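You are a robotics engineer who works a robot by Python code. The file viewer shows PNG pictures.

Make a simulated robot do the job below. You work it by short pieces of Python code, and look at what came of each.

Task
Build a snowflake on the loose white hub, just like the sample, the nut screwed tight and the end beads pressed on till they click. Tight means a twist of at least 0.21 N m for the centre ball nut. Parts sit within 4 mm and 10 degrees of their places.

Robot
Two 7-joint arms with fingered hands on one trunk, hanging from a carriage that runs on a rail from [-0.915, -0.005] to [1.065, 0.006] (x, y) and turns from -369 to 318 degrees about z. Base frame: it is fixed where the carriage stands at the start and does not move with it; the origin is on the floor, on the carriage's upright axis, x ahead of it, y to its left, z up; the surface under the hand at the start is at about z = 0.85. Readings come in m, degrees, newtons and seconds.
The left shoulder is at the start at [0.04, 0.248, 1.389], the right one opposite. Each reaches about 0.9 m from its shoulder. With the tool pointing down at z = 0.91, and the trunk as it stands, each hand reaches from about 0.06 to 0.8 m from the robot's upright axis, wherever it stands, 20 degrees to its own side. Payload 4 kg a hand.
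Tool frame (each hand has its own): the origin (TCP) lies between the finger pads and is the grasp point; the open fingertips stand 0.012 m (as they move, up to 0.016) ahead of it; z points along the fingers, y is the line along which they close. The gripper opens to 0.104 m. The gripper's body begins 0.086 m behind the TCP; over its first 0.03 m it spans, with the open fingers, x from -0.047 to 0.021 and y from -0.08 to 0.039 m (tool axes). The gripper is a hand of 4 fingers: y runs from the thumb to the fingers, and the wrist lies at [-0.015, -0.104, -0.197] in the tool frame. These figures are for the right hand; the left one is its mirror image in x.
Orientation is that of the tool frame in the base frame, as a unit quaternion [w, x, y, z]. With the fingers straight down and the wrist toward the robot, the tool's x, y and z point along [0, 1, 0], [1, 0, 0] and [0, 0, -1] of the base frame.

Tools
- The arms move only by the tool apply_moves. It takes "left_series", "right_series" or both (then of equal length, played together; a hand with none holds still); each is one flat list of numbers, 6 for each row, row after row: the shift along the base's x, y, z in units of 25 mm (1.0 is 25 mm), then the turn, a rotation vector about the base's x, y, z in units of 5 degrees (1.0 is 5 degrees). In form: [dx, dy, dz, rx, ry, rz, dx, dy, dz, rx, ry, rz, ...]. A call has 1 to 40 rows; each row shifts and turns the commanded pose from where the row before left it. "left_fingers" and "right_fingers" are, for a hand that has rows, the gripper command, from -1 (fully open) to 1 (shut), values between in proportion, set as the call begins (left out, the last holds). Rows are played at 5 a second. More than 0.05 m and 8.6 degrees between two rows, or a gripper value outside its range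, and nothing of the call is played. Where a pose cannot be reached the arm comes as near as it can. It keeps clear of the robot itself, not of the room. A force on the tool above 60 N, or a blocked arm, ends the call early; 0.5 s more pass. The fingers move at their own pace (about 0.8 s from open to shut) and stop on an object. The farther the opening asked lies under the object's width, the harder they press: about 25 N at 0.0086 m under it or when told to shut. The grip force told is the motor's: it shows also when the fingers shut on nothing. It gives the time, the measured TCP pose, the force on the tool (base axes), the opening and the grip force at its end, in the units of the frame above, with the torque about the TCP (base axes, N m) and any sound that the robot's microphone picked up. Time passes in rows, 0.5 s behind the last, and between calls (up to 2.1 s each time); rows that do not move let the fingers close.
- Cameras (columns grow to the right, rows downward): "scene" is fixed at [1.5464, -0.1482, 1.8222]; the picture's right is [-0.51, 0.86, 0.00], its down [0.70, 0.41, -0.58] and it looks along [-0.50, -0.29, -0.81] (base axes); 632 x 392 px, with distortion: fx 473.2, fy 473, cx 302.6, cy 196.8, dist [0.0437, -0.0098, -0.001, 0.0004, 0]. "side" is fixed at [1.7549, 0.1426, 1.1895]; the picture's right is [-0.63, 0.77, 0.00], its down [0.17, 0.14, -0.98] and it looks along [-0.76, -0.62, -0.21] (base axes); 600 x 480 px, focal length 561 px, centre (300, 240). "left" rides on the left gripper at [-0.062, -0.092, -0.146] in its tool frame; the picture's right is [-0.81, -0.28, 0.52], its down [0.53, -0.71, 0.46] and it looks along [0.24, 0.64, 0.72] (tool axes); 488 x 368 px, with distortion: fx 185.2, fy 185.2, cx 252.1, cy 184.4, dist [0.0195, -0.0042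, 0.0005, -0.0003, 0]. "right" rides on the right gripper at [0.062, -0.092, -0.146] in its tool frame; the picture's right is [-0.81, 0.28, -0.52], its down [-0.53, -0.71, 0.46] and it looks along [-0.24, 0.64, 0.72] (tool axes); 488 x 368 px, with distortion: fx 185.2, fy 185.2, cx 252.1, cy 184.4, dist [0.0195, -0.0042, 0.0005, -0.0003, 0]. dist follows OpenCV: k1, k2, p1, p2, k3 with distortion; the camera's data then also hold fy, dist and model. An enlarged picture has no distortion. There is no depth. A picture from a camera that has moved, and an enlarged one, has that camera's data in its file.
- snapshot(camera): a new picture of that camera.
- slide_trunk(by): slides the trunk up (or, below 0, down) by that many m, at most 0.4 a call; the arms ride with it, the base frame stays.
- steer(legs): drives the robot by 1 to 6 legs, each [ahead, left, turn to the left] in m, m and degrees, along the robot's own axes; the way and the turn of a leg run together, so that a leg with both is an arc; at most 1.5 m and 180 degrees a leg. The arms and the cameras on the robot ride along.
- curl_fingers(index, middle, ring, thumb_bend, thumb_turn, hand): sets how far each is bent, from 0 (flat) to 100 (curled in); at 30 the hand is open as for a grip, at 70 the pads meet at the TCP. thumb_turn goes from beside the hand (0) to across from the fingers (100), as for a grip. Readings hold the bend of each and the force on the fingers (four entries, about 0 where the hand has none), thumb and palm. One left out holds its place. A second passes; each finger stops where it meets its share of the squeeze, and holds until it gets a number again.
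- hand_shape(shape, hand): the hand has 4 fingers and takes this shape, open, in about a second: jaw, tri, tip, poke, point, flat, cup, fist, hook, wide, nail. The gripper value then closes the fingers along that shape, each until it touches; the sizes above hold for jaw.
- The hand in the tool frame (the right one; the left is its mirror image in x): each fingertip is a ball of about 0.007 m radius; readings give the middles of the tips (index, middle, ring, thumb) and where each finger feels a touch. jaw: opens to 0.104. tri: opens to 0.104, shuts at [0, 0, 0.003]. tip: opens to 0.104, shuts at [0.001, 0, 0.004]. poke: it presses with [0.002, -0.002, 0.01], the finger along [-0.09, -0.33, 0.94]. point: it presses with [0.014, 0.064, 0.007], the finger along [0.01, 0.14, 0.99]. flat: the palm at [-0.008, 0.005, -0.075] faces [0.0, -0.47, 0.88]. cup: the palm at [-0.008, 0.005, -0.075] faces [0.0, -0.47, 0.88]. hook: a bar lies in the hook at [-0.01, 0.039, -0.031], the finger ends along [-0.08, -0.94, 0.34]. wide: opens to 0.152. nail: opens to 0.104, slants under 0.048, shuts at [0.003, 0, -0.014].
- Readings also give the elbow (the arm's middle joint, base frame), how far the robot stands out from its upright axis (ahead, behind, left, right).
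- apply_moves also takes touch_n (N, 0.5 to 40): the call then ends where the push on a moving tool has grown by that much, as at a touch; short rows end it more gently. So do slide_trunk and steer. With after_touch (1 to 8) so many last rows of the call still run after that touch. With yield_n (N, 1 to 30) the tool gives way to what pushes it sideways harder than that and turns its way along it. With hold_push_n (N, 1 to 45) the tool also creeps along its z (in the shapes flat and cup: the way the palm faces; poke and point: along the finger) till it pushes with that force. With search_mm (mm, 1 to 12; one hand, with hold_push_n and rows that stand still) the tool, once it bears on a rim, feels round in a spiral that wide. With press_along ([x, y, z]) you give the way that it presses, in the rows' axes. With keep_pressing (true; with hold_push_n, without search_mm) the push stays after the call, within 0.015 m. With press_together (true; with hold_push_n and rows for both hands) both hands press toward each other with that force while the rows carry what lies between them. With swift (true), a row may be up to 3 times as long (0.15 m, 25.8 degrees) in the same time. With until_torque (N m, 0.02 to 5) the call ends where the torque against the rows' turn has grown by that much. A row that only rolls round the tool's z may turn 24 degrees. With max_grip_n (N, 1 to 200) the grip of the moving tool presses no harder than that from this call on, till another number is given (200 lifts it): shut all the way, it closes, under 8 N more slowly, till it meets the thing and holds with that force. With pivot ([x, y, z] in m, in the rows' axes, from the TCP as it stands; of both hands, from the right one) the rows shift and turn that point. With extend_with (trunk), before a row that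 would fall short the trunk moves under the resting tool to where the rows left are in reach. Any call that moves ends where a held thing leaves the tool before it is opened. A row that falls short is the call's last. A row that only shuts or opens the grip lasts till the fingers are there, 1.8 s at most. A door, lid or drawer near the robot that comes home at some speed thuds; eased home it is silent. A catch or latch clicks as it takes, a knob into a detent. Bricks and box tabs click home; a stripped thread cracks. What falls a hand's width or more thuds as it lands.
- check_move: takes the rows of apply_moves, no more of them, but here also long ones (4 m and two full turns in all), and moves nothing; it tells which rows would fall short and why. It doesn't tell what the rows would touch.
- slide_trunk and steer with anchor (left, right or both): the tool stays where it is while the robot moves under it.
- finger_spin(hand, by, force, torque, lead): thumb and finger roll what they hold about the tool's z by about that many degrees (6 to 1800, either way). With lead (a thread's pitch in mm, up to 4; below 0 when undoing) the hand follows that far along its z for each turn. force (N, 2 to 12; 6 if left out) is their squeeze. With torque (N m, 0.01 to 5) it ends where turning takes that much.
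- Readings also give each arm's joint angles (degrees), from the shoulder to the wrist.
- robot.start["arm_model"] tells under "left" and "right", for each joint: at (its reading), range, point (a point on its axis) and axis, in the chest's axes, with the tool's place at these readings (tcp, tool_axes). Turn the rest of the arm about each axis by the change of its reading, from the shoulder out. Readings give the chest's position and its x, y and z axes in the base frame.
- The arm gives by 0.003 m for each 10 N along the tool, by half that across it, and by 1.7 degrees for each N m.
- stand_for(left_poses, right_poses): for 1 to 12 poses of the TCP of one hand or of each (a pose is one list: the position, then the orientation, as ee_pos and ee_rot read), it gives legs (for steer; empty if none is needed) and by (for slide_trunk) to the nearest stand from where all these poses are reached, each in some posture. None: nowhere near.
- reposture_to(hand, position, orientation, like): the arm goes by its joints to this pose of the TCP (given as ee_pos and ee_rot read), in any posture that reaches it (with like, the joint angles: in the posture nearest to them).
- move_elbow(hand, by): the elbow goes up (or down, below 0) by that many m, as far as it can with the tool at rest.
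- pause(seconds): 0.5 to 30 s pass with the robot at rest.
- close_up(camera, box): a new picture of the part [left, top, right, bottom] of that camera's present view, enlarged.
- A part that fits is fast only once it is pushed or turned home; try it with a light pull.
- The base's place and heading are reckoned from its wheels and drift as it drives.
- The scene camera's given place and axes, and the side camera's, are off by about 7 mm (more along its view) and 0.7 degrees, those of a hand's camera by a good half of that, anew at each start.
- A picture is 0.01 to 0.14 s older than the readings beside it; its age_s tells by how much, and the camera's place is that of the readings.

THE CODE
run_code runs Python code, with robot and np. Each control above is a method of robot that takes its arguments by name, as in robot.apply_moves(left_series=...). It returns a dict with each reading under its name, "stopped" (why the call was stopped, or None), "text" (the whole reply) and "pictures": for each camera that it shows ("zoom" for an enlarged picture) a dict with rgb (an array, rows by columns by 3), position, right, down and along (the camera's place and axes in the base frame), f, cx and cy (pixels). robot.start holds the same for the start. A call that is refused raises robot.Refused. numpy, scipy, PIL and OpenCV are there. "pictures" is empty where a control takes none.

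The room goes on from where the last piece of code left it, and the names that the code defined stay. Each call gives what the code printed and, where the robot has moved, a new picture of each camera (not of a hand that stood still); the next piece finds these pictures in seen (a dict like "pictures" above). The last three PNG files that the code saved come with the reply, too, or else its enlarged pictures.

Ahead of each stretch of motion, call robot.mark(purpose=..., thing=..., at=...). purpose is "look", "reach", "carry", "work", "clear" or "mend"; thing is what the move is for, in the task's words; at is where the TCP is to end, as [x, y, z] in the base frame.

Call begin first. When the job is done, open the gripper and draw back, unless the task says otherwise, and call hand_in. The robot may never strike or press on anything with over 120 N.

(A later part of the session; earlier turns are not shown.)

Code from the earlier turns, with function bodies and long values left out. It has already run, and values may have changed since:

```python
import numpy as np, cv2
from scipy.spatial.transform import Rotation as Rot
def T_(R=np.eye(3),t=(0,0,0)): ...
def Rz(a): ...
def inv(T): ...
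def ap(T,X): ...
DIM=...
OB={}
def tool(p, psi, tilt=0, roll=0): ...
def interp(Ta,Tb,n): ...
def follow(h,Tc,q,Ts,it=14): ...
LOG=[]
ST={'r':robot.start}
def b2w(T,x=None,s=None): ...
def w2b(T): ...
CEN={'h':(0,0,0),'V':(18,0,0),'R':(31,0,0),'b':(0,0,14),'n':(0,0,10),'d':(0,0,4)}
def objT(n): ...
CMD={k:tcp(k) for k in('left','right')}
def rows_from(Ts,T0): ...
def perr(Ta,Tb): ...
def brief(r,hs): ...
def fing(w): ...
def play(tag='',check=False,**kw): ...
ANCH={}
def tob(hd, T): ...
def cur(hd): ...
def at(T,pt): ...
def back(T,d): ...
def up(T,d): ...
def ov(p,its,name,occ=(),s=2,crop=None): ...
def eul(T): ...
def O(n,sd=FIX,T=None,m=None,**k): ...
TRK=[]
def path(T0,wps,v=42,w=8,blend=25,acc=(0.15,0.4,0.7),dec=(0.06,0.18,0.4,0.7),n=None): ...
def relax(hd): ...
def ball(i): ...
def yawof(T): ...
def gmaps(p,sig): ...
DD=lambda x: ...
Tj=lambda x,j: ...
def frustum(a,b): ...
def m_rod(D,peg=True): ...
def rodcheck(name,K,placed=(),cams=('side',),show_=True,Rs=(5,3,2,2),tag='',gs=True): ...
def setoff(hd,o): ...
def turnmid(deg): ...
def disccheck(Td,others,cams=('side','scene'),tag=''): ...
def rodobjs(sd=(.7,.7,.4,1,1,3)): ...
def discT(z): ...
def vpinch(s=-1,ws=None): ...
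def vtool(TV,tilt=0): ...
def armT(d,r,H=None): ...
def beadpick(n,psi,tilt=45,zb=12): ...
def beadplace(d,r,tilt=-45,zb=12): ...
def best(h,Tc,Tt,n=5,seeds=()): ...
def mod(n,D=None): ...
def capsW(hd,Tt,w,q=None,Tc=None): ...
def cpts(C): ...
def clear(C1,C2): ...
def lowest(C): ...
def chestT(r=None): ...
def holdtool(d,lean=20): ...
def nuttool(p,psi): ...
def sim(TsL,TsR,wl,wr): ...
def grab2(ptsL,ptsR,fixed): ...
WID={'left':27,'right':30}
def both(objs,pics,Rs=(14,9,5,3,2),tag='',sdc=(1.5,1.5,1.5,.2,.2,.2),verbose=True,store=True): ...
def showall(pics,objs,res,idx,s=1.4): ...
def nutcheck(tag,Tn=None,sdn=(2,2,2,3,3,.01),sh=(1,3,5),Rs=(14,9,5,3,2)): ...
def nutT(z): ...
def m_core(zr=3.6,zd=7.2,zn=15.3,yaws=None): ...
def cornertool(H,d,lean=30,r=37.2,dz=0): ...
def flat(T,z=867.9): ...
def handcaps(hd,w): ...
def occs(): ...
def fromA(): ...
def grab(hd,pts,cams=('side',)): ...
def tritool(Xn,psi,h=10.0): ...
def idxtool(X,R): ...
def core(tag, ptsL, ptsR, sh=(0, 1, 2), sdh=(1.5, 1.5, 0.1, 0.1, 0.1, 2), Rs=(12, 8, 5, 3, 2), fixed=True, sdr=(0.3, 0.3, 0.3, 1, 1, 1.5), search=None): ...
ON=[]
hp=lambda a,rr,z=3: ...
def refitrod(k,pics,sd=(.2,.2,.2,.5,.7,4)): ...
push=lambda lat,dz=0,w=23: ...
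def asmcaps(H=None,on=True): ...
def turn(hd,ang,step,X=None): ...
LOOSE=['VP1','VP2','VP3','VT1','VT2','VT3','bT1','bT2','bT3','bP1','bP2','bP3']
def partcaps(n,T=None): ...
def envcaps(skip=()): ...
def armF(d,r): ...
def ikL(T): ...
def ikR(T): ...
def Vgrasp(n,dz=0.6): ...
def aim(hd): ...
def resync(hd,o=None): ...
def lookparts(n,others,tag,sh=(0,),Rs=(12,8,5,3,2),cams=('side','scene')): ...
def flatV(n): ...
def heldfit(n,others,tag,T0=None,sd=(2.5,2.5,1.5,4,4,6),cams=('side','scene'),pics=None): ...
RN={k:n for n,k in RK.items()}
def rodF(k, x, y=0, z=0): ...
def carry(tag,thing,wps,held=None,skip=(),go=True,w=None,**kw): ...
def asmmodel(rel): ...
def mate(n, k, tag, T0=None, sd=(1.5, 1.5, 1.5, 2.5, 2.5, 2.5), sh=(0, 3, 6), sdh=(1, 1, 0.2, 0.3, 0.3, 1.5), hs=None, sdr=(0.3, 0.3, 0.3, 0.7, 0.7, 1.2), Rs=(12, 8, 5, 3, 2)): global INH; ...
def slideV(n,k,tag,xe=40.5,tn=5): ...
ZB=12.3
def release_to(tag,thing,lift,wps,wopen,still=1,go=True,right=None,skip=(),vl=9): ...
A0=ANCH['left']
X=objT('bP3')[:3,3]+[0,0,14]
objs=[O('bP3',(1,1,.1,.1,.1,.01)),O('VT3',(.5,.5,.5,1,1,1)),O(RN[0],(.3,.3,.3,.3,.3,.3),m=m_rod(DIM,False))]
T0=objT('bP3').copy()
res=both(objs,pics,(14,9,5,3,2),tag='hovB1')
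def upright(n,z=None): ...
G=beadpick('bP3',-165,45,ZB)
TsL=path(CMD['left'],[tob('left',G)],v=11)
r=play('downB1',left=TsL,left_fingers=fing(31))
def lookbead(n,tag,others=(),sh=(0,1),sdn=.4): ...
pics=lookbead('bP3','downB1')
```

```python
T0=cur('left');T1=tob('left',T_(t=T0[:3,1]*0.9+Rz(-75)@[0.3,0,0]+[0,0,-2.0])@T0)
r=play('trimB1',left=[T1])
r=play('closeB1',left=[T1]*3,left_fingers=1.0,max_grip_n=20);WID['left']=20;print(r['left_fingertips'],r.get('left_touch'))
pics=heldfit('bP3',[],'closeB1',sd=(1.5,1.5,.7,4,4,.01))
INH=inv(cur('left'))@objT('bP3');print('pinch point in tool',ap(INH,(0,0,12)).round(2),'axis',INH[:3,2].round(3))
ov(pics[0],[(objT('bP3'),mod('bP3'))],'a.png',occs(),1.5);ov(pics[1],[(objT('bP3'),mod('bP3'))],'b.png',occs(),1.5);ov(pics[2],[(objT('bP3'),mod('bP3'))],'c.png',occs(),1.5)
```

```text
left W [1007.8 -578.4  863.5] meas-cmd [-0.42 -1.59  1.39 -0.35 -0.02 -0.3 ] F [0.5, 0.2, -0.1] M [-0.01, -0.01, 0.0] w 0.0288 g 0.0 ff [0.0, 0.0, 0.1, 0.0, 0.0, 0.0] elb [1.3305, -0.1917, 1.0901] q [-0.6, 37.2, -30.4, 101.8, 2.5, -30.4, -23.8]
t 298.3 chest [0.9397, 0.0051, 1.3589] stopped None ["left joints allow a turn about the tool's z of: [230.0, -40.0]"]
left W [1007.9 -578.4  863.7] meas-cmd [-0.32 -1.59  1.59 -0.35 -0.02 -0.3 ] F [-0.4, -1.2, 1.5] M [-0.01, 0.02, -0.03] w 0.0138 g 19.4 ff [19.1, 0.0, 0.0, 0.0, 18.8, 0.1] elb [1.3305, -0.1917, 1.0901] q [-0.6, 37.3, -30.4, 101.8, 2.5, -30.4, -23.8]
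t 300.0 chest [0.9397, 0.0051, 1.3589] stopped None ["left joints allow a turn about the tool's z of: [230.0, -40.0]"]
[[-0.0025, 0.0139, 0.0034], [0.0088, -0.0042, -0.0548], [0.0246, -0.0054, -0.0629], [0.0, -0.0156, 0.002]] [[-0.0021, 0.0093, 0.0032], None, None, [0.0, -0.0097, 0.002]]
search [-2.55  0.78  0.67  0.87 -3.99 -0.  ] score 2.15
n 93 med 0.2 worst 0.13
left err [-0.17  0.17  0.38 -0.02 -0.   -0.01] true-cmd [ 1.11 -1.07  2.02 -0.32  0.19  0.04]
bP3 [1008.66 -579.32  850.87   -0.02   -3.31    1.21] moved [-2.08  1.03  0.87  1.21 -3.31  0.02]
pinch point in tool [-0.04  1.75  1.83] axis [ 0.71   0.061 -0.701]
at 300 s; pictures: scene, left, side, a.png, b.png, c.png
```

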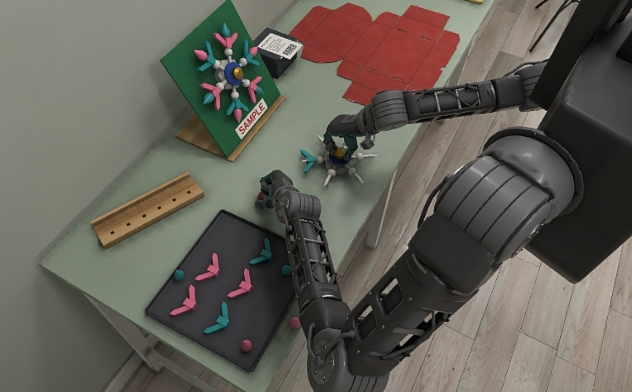

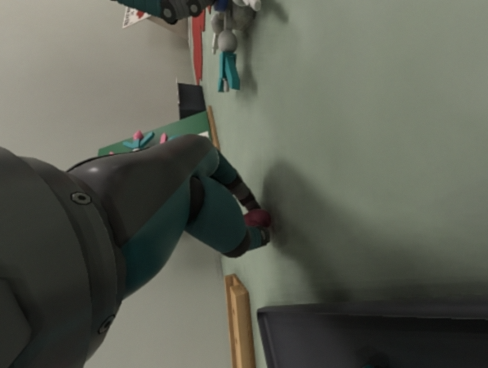

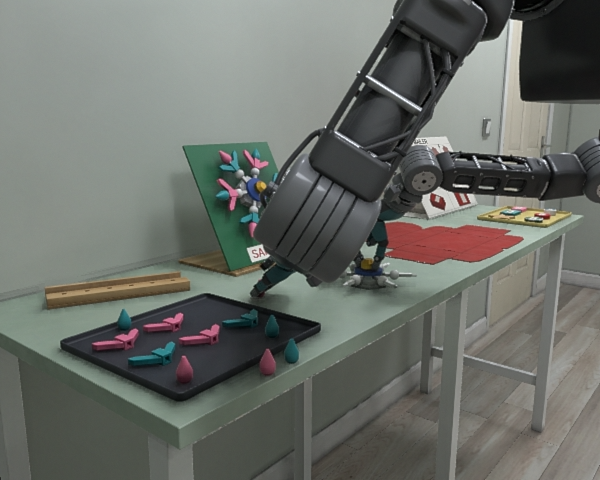

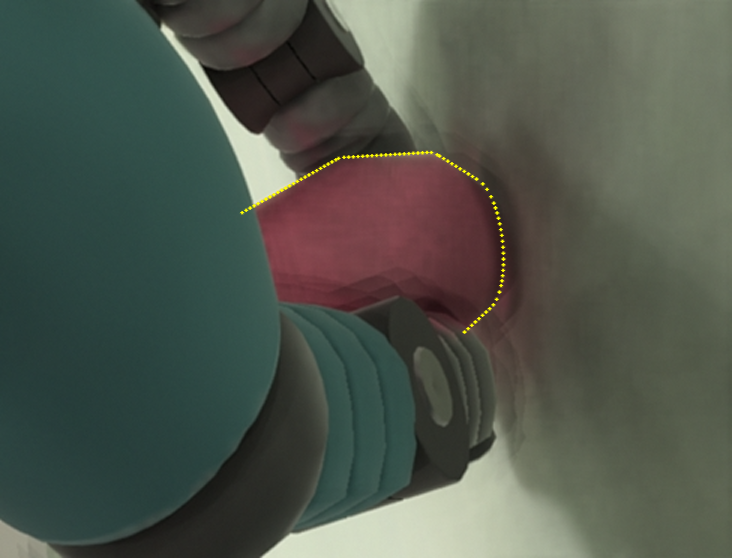

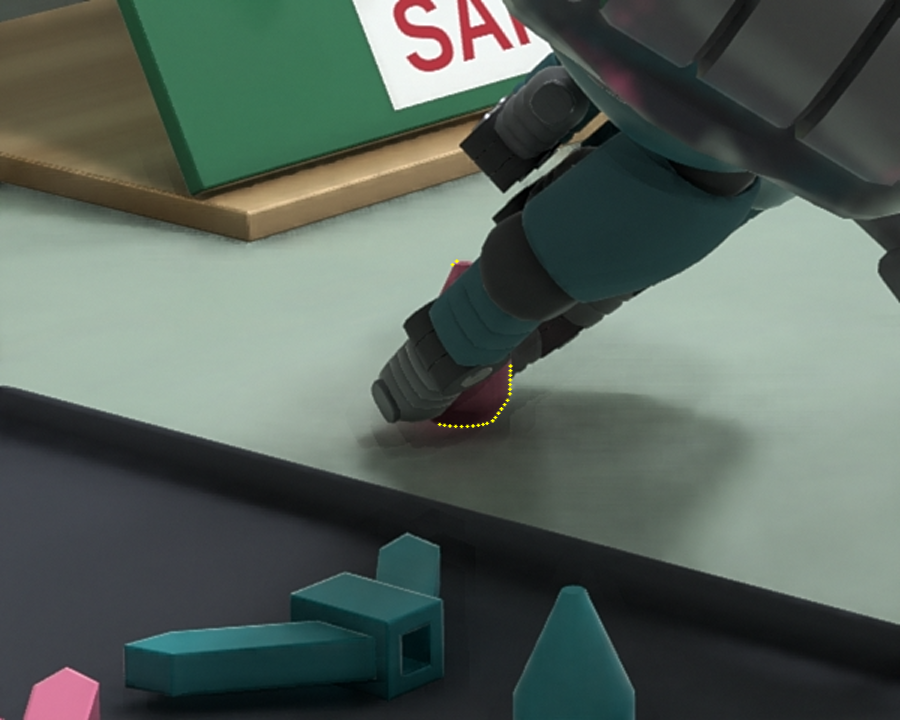

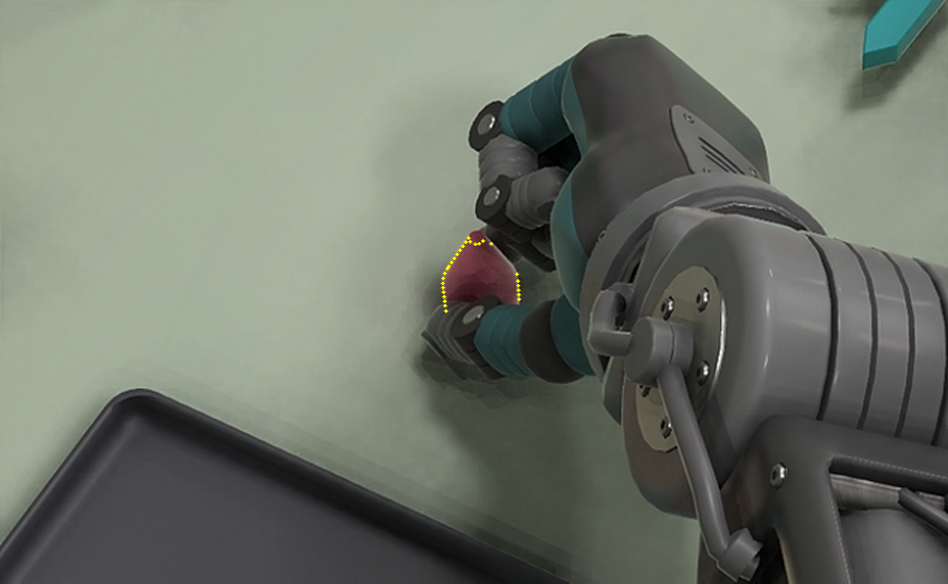

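```python
def beadT(k,x,y=0,z=0,R=None):
    F=rodF(k,x,y,z);R0=tool((0,0,0),yawof(F)-90,-45)[:3,:3] if R is None else R
    a=R0@INH[:3,2];v=np.cross(a,F[:3,0]);Rc=Rot.from_rotvec(v/max(np.linalg.norm(v),1e-9)*np.arctan2(np.linalg.norm(v),a@F[:3,0])).as_matrix()
    return at(T_(Rc@R0,F[:3,3]),INH[:3,3])
T0=cur('left');relax('left')
wps=[up(T0,36),beadT(0,112,0,30),beadT(0,98,0,1),beadT(0,84)]
r=carry('carryB1','pink bead',wps,held='bP3',skip=['bP3']);LOOSE.remove('bP3')
print(r['left_fingertips'],r.get('left_touch'))
pics=mate('bP3',0,'preB1',sd=(1.5,1.5,1.5,3,3,.01))
```

```text
18 rows; to right hand 81.6 margin 36 to things [69.8, 77.9, 89.5, 87.2, 85.4, 81.6, 78.1, 72.7, 66.0, 60.1, 55.1, 51.3, 46.9, 41.1, 23.4, 11.2, 4.3, 1.9]
z [868, 884, 899, 899, 900, 900, 900, 901, 901, 901, 901, 902, 902, 902, 886, 874, 872, 872]
every row is in reach
left W [ 873.9 -560.9  873.4] meas-cmd [-1.59 -0.45  0.71 -0.82 -0.02  0.19] F [0.4, -0.7, 0.3] M [0.0, -0.02, 0.01] w 0.0139 g 19.9 ff [20.0, 0.1, 0.1, 0.0, 20.1, 0.0] elb [1.2036, -0.2903, 1.0924] q [26.2, 19.9, -25.5, 61.1, 83.3, -61.5, -24.3]
t 304.1 chest [0.9398, 0.0052, 1.3589] stopped None ["left joints allow a turn about the tool's z of: [30.0, -130.0]"]
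[[-0.001, 0.015, 0.0041], [0.0076, -0.002, -0.059], [0.0251, -0.0041, -0.0653], [-0.0037, -0.0144, 0.0029]] [[-0.0022, 0.0102, 0.0032], None, None, [-0.0032, -0.0097, 0.0022]]
search [ 0.11  2.78 -0.44  0.23  4.28  0.  ] score 2.4
n 5416 med 0.34 worst 0.58
left err [-0.23  0.15 -0.12 -0.08 -0.05  0.06] true-cmd [-1.42 -1.42  0.18 -0.67 -0.14 -0.06]
right err [-0.18 -0.24 -0.32  0.1  -0.11 -0.03] true-cmd [ 0.9  -3.32  3.65 -0.63  0.32 -0.29]
bP3 on rod 0 xyz [82.18 -2.8   3.27] yaw,up [ 4.08 -0.45]
hub [ 801.69 -468.11  867.93  -52.09    0.03   -0.05] rod in hub [-0.25  0.5   0.21 -0.01  0.28  0.08] pinch in tool [-2.11  0.9   0.01]
at 304 s; pictures: scene, left, side, a.png, b.png, c.png
```

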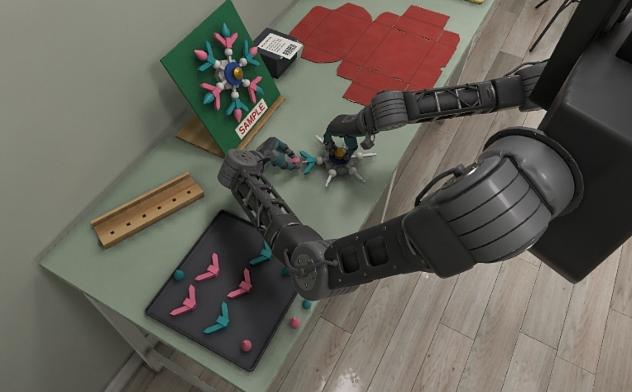

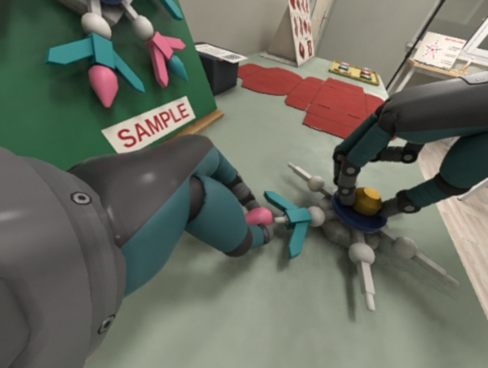

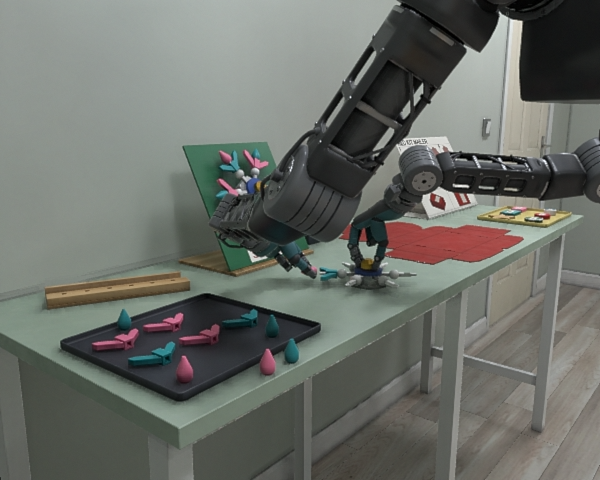

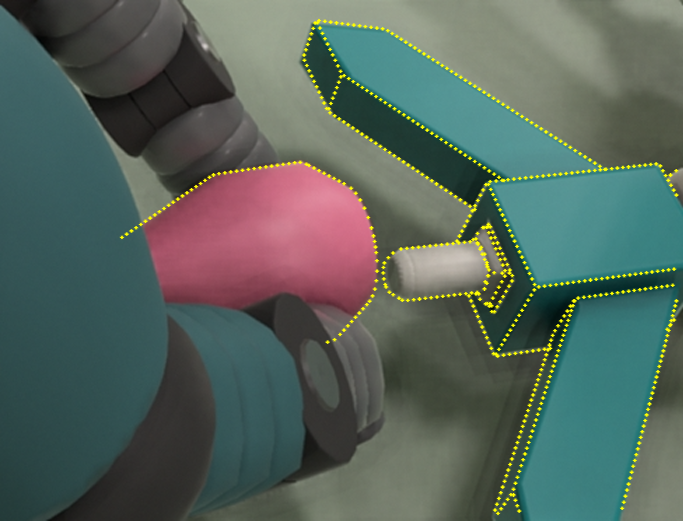

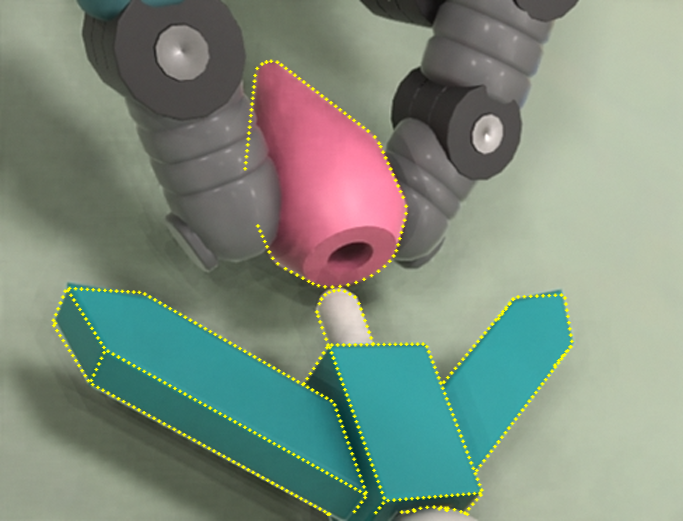

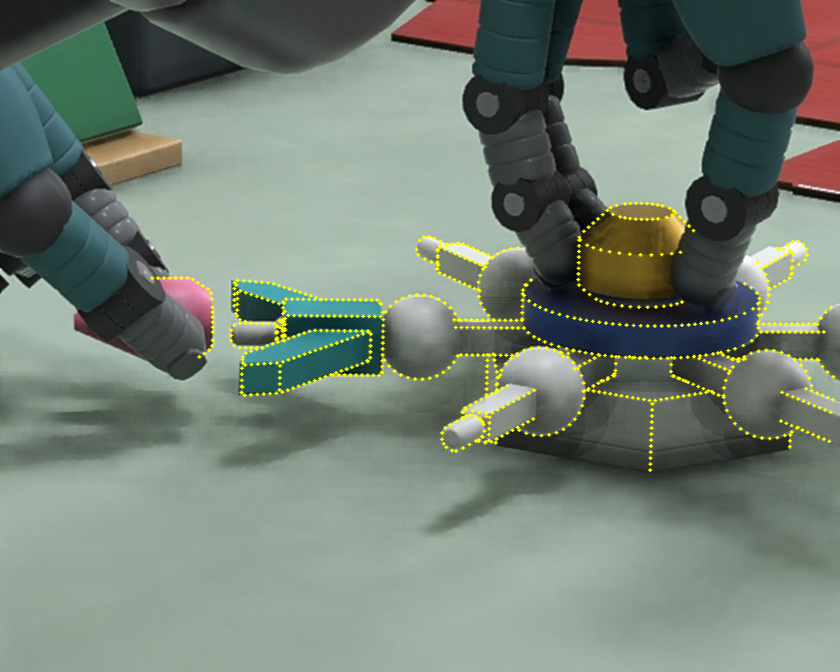

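```python
Rk=cur('left')[:3,:3]
TsL=[tob('left',beadT(0,81.0,R=Rk)),tob('left',beadT(0,79.0,R=Rk))];TsL=[interp(CMD['left'],TsL[0],2)[0]]+TsL
robot.mark(purpose='carry',thing='pink bead',at=(TsL[-1][:3,3]/1000).round(4).tolist())
r=play('alignB1',left=TsL);print(r['left_fingertips'],r.get('left_touch'))
pics=mate('bP3',0,'alignB1',sd=(1,1,1,2,2,.01))
```

```text
left W [ 874.7 -558.9  869.5] meas-cmd [-0.37 -2.12 -0.04 -0.41  0.05  0.12] F [0.1, 0.8, -0.1] M [0.0, 0.02, -0.02] w 0.0136 g 20.3 ff [19.7, 0.0, 0.0, 0.0, 19.7, 0.0] elb [1.1958, -0.3033, 1.0984] q [28.6, 18.8, -26.2, 57.0, 84.4, -64.8, -28.6]
t 305.2 chest [0.9398, 0.0052, 1.3589] stopped None ["left joints allow a turn about the tool's z of: [30.0, -130.0]"]
[[-0.001, 0.015, 0.0041], [0.0076, -0.002, -0.059], [0.0251, -0.0041, -0.0653], [-0.0037, -0.0144, 0.0029]] [[-0.0027, 0.0096, 0.0025], None, None, [-0.0029, -0.0102, 0.0018]]
search [-0.01 -0.37 -0.08 -0.23 -0.31 -0.  ] score 2.52
n 5417 med 0.34 worst 0.64
left err [-0.12  0.06 -0.16  0.05 -0.01 -0.  ] true-cmd [-0.78 -1.38 -0.09 -0.29 -0.11 -0.01]
right err [-0.1  -0.15 -0.25 -0.02 -0.05  0.02] true-cmd [ 0.77 -3.55  3.32 -0.68  0.2  -0.14]
bP3 on rod 0 xyz [79.44 -1.24 -0.39] yaw,up [-1.85 -0.45]
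hub [ 801.54 -468.29  867.91  -50.88   -0.08   -0.02] rod in hub [-0.29  0.51  0.24  0.01  0.38  0.18] pinch in tool [-1.95  0.84  0.08]
at 305 s; pictures: scene, left, side, a.png, b.png, c.png
```

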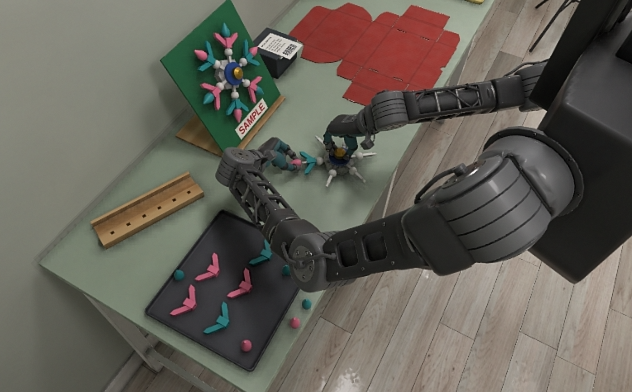

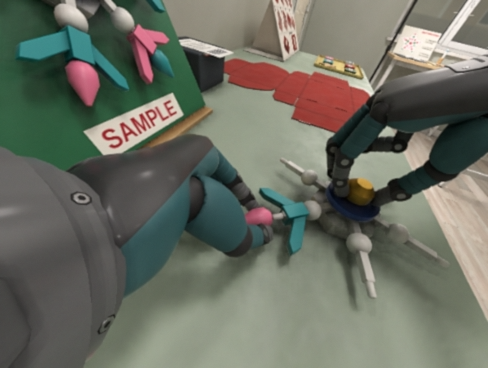

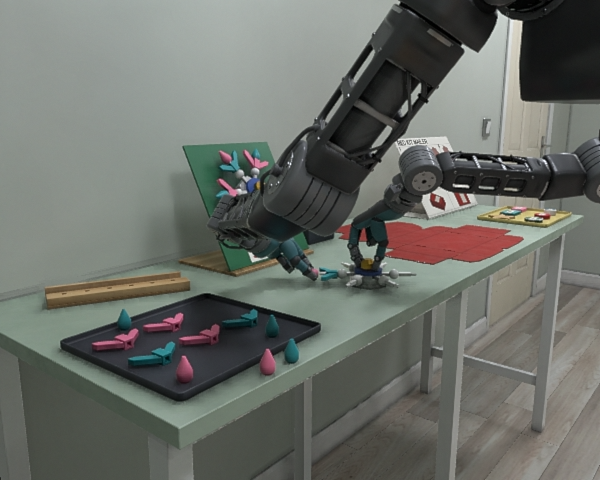

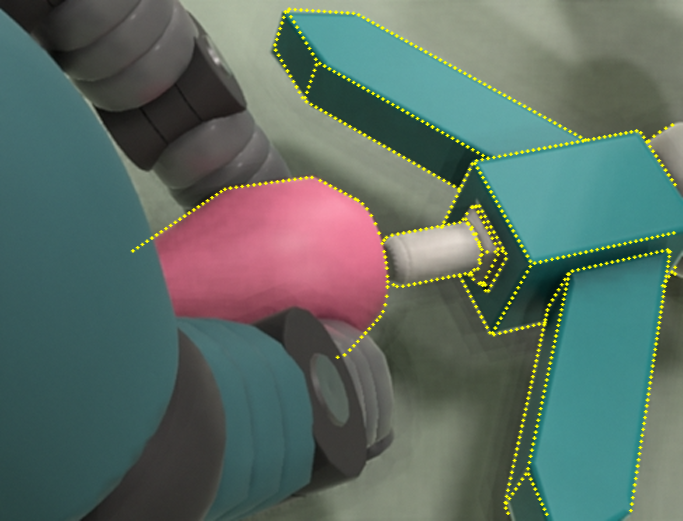

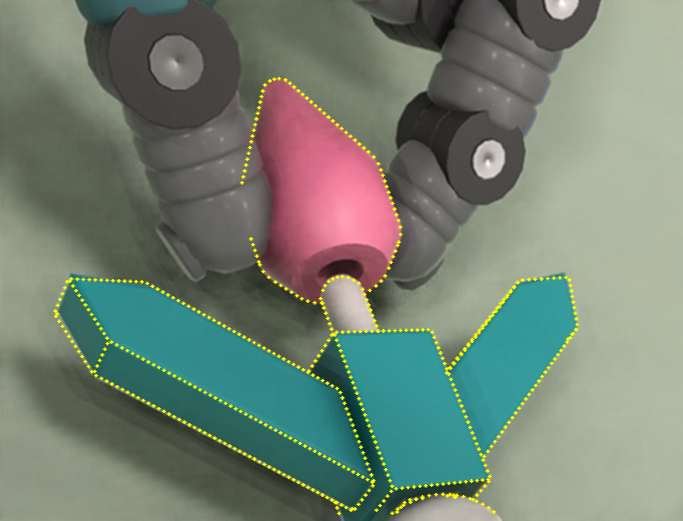

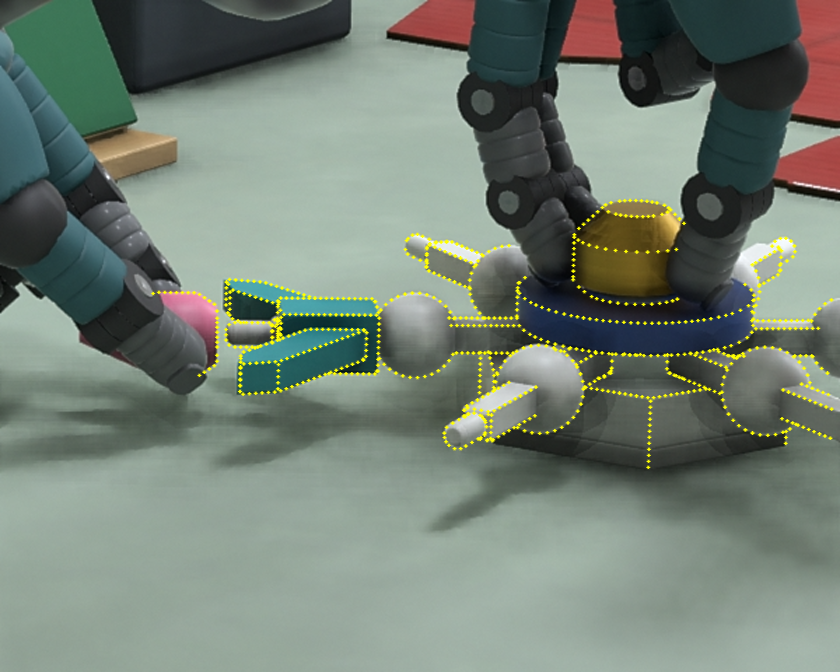

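```python
for tag,l in LOG[-12:]:
    print(tag,l['t'],l['right_force'],l['right_moment'],l['right_width'],l['right_gripper_force'],l['right_finger forces'][:5],(np.array(l['right_fingertips'])[[0,1,3]]*1000).round(1).tolist(),l['right_joint angles'])
print(eul(cur('right')),ap(inv(cur('right'))@OB['nut'],(0,0,10)).round(2),eul(inv(OB['hub'])@OB['nut']))
```

```text
tighten2 277.1 [-0.3, 6.1, 1.7] [0.07, -0.02, 0.28] 0.0204 25.5 [11.7, 10.3, 0.0, 0.0, 25.2] [[9.0, 16.0, 2.5], [-10.0, 17.1, 3.0], [0.3, -19.9, 2.3]] [25.3, 26.0, -63.6, 107.8, 2.8, -76.8, 62.2]
toV1 282.7 [0.3, -0.7, -0.3] [-0.04, -0.02, 0.03] 0.022 17.6 [8.3, 8.1, 0.0, 0.1, 15.2] [[9.0, 18.5, 3.0], [-8.6, 17.0, 3.1], [0.5, -18.1, 3.2]] [30.7, 18.6, -64.6, 97.4, 6.1, -71.9, 54.4]
downV1 284.2 [0.4, 2.5, 7.7] [-0.07, 0.0, 0.01] 0.022 25.1 [11.4, 13.7, 0.0, 0.0, 24.5] [[7.9, 16.8, 2.9], [-9.2, 16.4, 3.1], [-0.2, -17.9, 3.1]] [30.5, 18.5, -64.6, 97.1, 5.7, -71.4, 54.5]
closeV1 286.1 [0.0, 0.9, 6.5] [0.0, 0.01, 0.0] 0.0217 25.0 [11.7, 13.6, 0.0, 0.1, 24.4] [[7.9, 16.8, 2.9], [-9.2, 16.4, 3.1], [-0.2, -17.9, 3.1]] [30.5, 18.5, -64.6, 97.1, 5.7, -71.4, 54.5]
carryV1 289.1 [-0.9, 2.0, 7.5] [-0.01, 0.0, -0.05] 0.0213 24.7 [10.5, 13.5, 0.1, 0.0, 24.2] [[9.2, 16.9, 2.5], [-9.3, 18.8, 3.8], [-0.2, -17.9, 3.1]] [30.4, 18.4, -64.6, 97.0, 5.5, -71.4, 54.6]
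slideV1 291.8 [0.3, 0.6, 6.8] [-0.03, 0.0, 0.03] 0.0212 25.1 [10.5, 12.4, 0.1, 0.0, 23.2] [[9.2, 16.9, 2.5], [-10.1, 18.4, 2.5], [-0.2, -17.9, 3.1]] [30.5, 18.4, -64.7, 97.0, 5.7, -71.3, 54.5]
toB1 296.1 [0.3, 0.5, 7.0] [0.01, 0.01, 0.04] 0.0213 25.4 [11.8, 12.8, 0.0, 0.1, 24.4] [[9.2, 16.9, 2.5], [-10.3, 17.9, 2.9], [-0.1, -17.7, 2.8]] [30.5, 18.4, -64.6, 96.9, 5.7, -71.3, 54.5]
downB1 297.8 [0.2, 0.6, 5.9] [0.03, 0.0, -0.02] 0.0213 24.8 [11.8, 13.0, 0.0, 0.1, 24.6] [[9.2, 16.9, 2.5], [-10.3, 17.9, 2.9], [-0.1, -17.7, 2.8]] [30.5, 18.4, -64.6, 96.9, 5.7, -71.3, 54.5]
trimB1 298.3 [-0.5, 0.3, 5.5] [0.05, -0.02, 0.0] 0.0213 25.3 [11.7, 12.8, 0.0, 0.0, 24.4] [[9.2, 16.9, 2.5], [-10.3, 17.9, 2.9], [-0.1, -17.7, 2.8]] [30.5, 18.4, -64.6, 96.9, 5.7, -71.3, 54.5]
closeB1 300.0 [-0.3, -0.3, 5.2] [0.03, 0.0, -0.04] 0.0215 24.9 [14.4, 16.8, 0.1, 0.0, 26.1] [[6.9, 17.4, 3.0], [-9.1, 17.7, 3.1], [0.2, -18.6, 3.0]] [30.5, 18.4, -64.6, 96.9, 5.7, -71.3, 54.5]
carryB1 304.1 [-0.5, 1.0, 6.3] [0.02, -0.03, 0.02] 0.0214 25.2 [11.9, 15.1, 0.0, 0.0, 25.4] [[9.1, 17.2, 2.4], [-7.4, 18.1, 2.8], [-0.1, -18.1, 2.3]] [30.5, 18.4, -64.6, 96.9, 5.7, -71.4, 54.5]
alignB1 305.2 [-0.3, -0.6, 5.2] [0.02, -0.01, 0.0] 0.0214 25.2 [12.2, 14.9, 0.0, 0.1, 25.5] [[9.1, 17.2, 2.4], [-7.4, 18.1, 2.8], [-0.7, -17.5, 3.4]] [30.5, 18.4, -64.6, 96.9, 5.7, -71.3, 54.5]
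[ 802.05 -468.57  894.29   -5.44    0.46  179.94] [-0.28 -0.39  1.24] [ 0.06  0.24 15.14 -0.05  0.19 -0.2 ]
at 305 s; pictures: none, as the robot has not moved
```

```python
Rk=cur('left')[:3,:3]
TsL=[tob('left',beadT(0,x,R=Rk)) for x in(78.6,77.3,75.5,73.5,71.5,69.5,67.5,66,64.5)]
robot.mark(purpose='work',thing='pink bead',at=(TsL[-1][:3,3]/1000).round(4).tolist())
r=play('pushB1',left=TsL,touch_n=5);brief(r,('right',));print(r['left_fingertips'],r.get('left_touch'))
if r['stopped']: resync('left',TRK[-1][2] if TRK[-1][1]=='left' else TRK[-2][2])
pics=mate('bP3',0,'pushB1',sd=(1.5,1.5,2,3,3,.01),Rs=(16,10,6,3,2))
```

```text
left W [ 864.9 -547.3  870.5] meas-cmd [-2.03 -3.15  0.39 -0.56 -0.03 -0.07] F [1.2, -1.5, 0.1] M [-0.02, -0.02, 0.03] w 0.014 g 20.4 ff [20.4, 0.0, 0.0, 0.0, 19.9, 0.0] elb [1.2031, -0.2914, 1.0907] q [25.6, 19.6, -26.5, 62.6, 82.5, -62.2, -24.6]
t 307.3 chest [0.9398, 0.005, 1.3589] stopped None ["left joints allow a turn about the tool's z of: [30.0, -130.0]", 'heard: snap']
right W [ 801.5 -465.8  894.3] meas-cmd [ 0.2  -0.72  3.37 -0.39 -0.03  0.04] F [-1.8, 1.9, 6.4] M [0.01, -0.03, 0.07] w 0.0214 g 25.7 ff [13.0, 13.0, 0.1, 0.1, 26.5, 0.1] elb [0.5657, -0.0929, 1.0915] q [30.5, 18.5, -64.6, 97.0, 5.8, -71.3, 54.4]
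t 307.3 chest [0.9398, 0.005, 1.3589] stopped None ["left joints allow a turn about the tool's z of: [30.0, -130.0]", 'heard: snap']
[[-0.001, 0.015, 0.0041], [0.0076, -0.002, -0.059], [0.0251, -0.0041, -0.0653], [-0.0013, -0.0134, 0.0034]] [[-0.0021, 0.0101, 0.0025], None, None, [-0.0013, -0.0102, 0.0015]]
search [-0.08 -0.68  0.81 -0.79 -0.99 -0.  ] score 2.45
n 5339 med 0.32 worst 1.22
left err [-0.15  0.07 -0.2   0.04  0.03 -0.01] true-cmd [-0.45 -3.08  0.81 -0.37 -0.08 -0.24]
right err [-0.1  -0.21 -0.34  0.02 -0.08  0.03] true-cmd [ 0.72 -3.43  3.1  -0.64  0.12 -0.  ]
bP3 on rod 0 xyz [66.95  0.75  0.75] yaw,up [0.04 0.88]
hub [ 802.17 -467.95  867.92  -52.21   -0.04    0.01] rod in hub [-0.38  0.61  0.36 -0.13  0.75  0.27] pinch in tool [-0.94  1.01 -0.27]
at 307 s; pictures: scene, left, side, a.png, b.png, c.png
```

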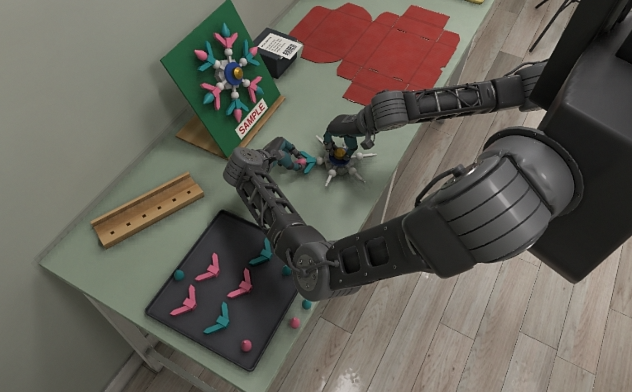

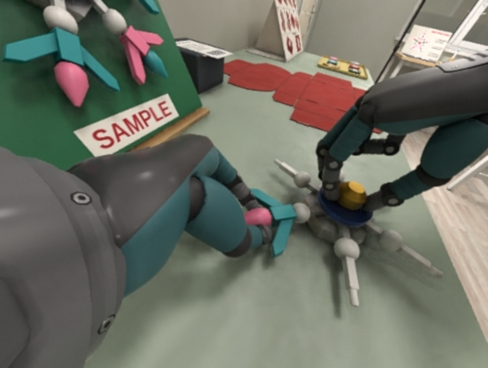

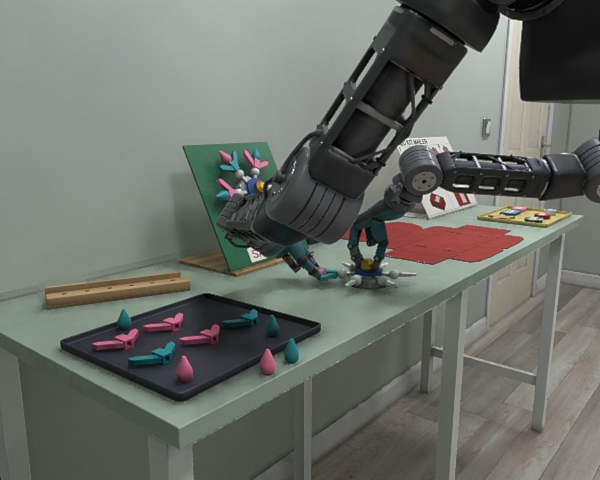

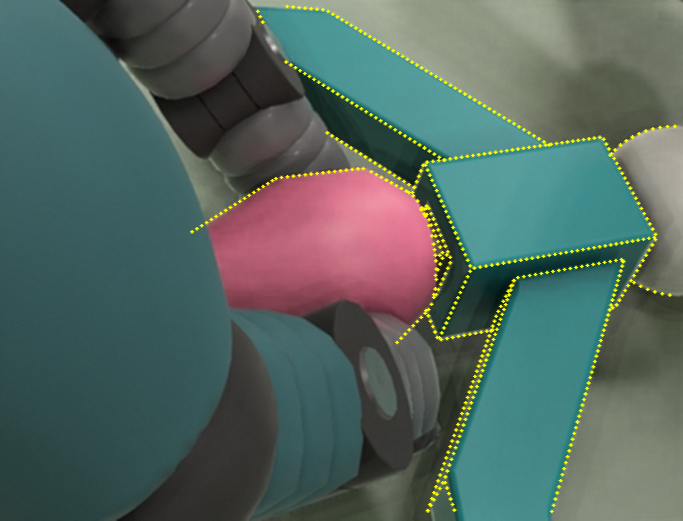

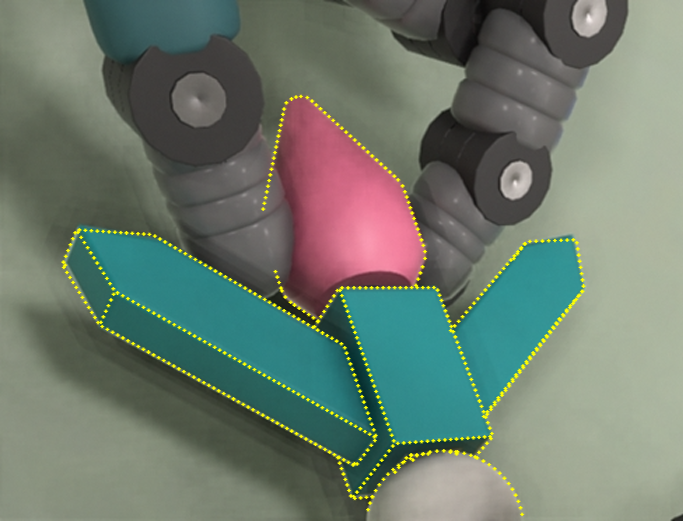

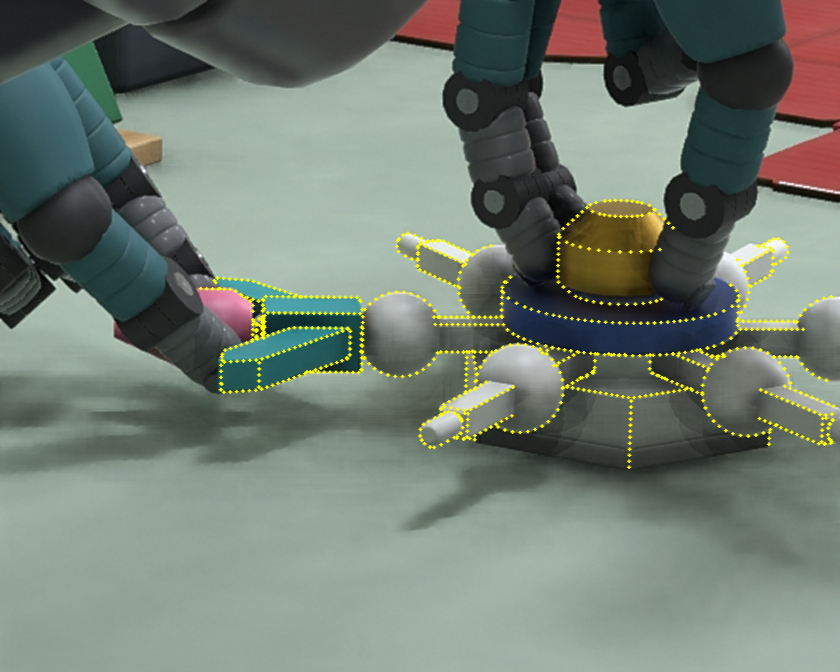

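```python
u=w2b(objT(RN[0]))[:3,0];C0=CMD['left'].copy()
TsL=[T_(t=u*s)@C0 for s in(-1.2,-2.2,-2.2,0,2.5,4.5,4.5,4.5)]
r=play('pullB1',left=TsL);brief(r,('right',));print(r['left_mean force'],np.dot(r['left_mean force'],u).round(2),r['left_fingertips'])
setoff('left',np.r_[TRK[-2][2][:3]-u*2.2,TRK[-2][2][3:]])
pics=mate('bP3',0,'pullB1',T0=objT('bP3'),sd=(1.5,1.5,2,3,3,.01),Rs=(16,10,6,3,2))
```

```text
left W [ 867.8 -549.3  870. ] meas-cmd [-1.85 -1.57 -0.06 -0.54  0.01 -0.12] F [-1.7, 1.3, 0.6] M [-0.03, 0.0, 0.01] w 0.014 g 20.1 ff [20.1, 0.0, 0.0, 0.0, 19.6, 0.0] elb [1.2049, -0.2948, 1.0904] q [25.8, 19.5, -26.3, 62.1, 82.8, -62.5, -25.0]
t 309.0 chest [0.9397, 0.0052, 1.3589] stopped None ["left joints allow a turn about the tool's z of: [30.0, -130.0]"]
right W [ 804.1 -467.   894.5] meas-cmd [ 2.8  -2.02  3.57 -0.39 -0.15  0.04] F [1.7, -1.7, 4.8] M [-0.01, -0.06, 0.1] w 0.0214 g 25.3 ff [14.6, 13.1, 0.0, 0.0, 25.2, 0.0] elb [0.5641, -0.094, 1.093] q [30.5, 18.4, -64.6, 96.9, 5.8, -71.2, 54.4]
t 309.0 chest [0.9397, 0.0052, 1.3589] stopped None ["left joints allow a turn about the tool's z of: [30.0, -130.0]"]
[-2.13, 1.08, 0.42] -2.15 [[-0.001, 0.015, 0.0041], [0.0076, -0.002, -0.059], [0.0251, -0.0041, -0.0653], [-0.0021, -0.0148, 0.0033]]
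search [-0.06 -0.1   1.31 -1.26  0.94  0.  ] score 2.46
n 5333 med 0.32 worst 1.38
left err [-0.14  0.05 -0.24  0.04  0.08 -0.  ] true-cmd [-2.25 -0.34  0.52 -0.26 -0.03 -0.41]
right err [-0.1  -0.16 -0.25 -0.   -0.08  0.03] true-cmd [ 1.35 -3.65  3.09 -0.72  0.05  0.03]
bP3 on rod 0 xyz [66.44  0.21  0.28] yaw,up [0.71 1.01]
hub [ 803.08 -468.29  867.87  -52.34   -0.08    0.05] rod in hub [-0.35  0.56  0.22  0.2   0.4   0.3 ] pinch in tool [-1.77  0.96  0.14]
at 309 s; pictures: scene, side, a.png, b.png, c.png
```

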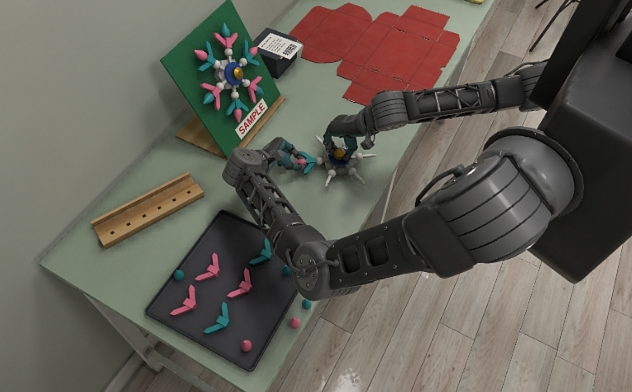

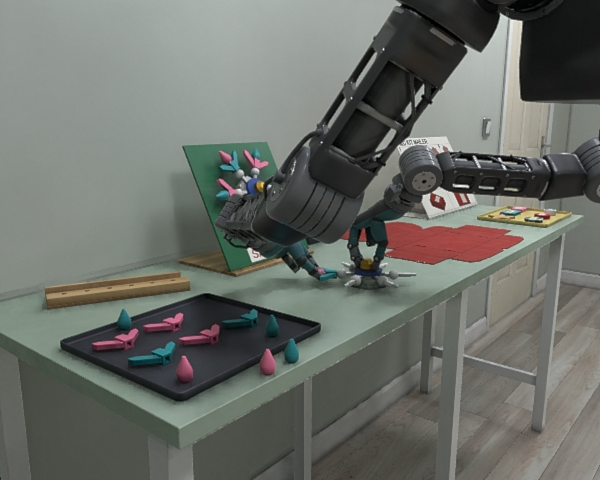

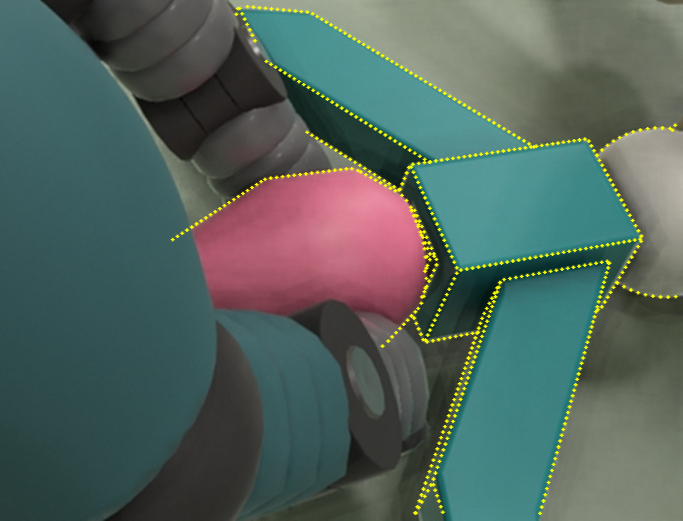

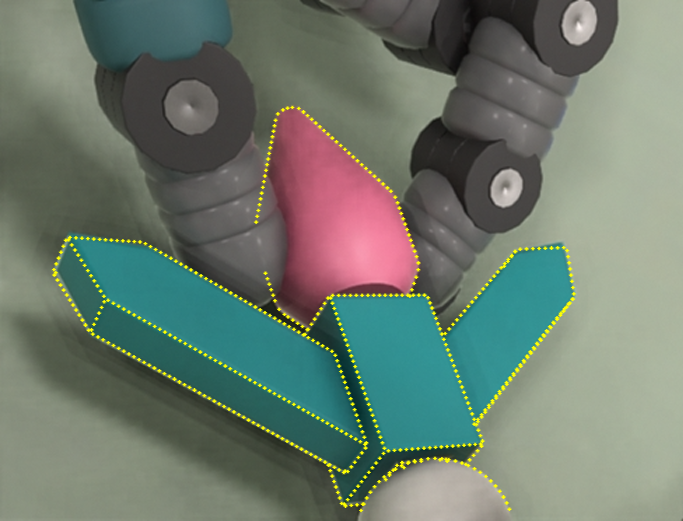

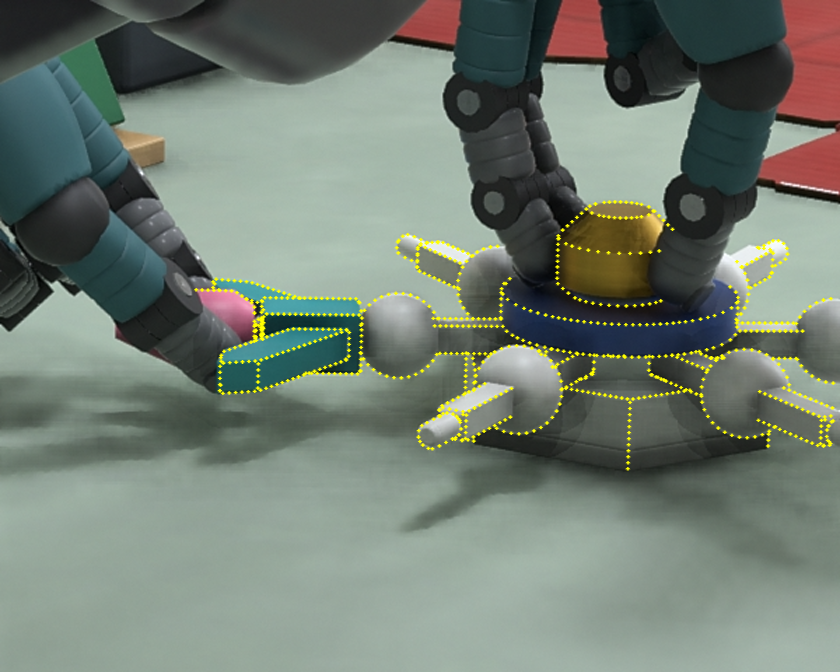

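```python
ON.append('bP3')
OFFV=np.array([0.6,-1.6,-0.9,-0.15,0.25,0.])
def release_to(tag,thing,lift,wps,wopen,off,still=1,go=True,right=None,skip=(),vl=9,**kw):
    # lift: shifts of the present aim; wps: true poses, reached with the offset off
    A0=ANCH['left'];C0=CMD['left'];L=[T_(t=s)@C0 for s in lift];setoff('left',off)
    a=[C0]*still+path(C0,[L[0]],v=vl,acc=(.25,.6),dec=())
    TsL=a+path(a[-1],L[1:]+[tob('left',T) for T in wps],v=42,w=8,blend=22,acc=(.35,.6),dec=(.05,.14,.28,.5,.75))
    tw=lambda T:T_(t=off[:3])@b2w(T)
    Tc=chestT();oL=follow('left',Tc,ST['r']['left_joint angles'],TsL);env=envcaps(skip)+asmcaps()
    TsR=[CMD['right']] if right is None else right;n=max(len(TsL),len(TsR));TsR=TsR+[TsR[-1]]*(n-len(TsR));oR=follow('right',Tc,ST['r']['right_joint angles'],TsR)
    c1=[clear(capsW('left',T,wopen,o[0],Tc),capsW('right',U,WID['right'],p[0],Tc))[0].item() for T,o,U,p in zip(TsL,oL,TsR,oR)]
    c2=[clear(capsW('left',tw(T),wopen,o[0],Tc),env)[0].item() for T,o in zip(TsL,oL)]
    print(len(TsL),'rows; to right hand',min(c1),'margin',int(min(o[2] for o in oL)),'to things',c2);print('low',[int(lowest(capsW('left',tw(T),wopen,o[0],Tc))[0]) for T,o in zip(TsL,oL)])
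    kk={} if right is None else {'right':TsR}
    t=robot.check_move(left_series=rows_from(TsL+[TsL[-1]]*(n-len(TsL)),CMD['left']),**({} if right is None else {'right_series':rows_from(TsR,CMD['right'])}))['text'];print(t.split('\n')[0])
    if not go or 'every row is in reach' not in t: ANCH['left']=A0;return TsL
    robot.mark(purpose='reach',thing=thing,at=(TsL[-1][:3,3]/1000).round(4).tolist());WID['left']=wopen
    return play(tag,left=TsL,left_fingers=fing(wopen),**kk,**kw)
G=Vgrasp('VP2',0.5);Z=np.array([0,0,1.])
_=release_to('toV2','pink V piece',[u*9+Z*9,u*28+Z*45],[up(back(G,20),34),back(G,20),G],25,OFFV,go=False)
```

```text
22 rows; to right hand 69.2 margin 16 to things [-0.5, -0.8, -0.9, 1.1, 9.8, 27.7, 38.2, 54.9, 76.3, 99.5, 88.6, 79.2, 77.2, 71.9, 55.3, 43.2, 41.3, 31.2, 13.9, 7.1, 5.5, 5.2]
low [858, 859, 862, 867, 880, 899, 903, 903, 903, 903, 903, 903, 904, 905, 905, 906, 908, 894, 873, 862, 856, 854]
every row is in reach
at 309 s; pictures: scene, side
```

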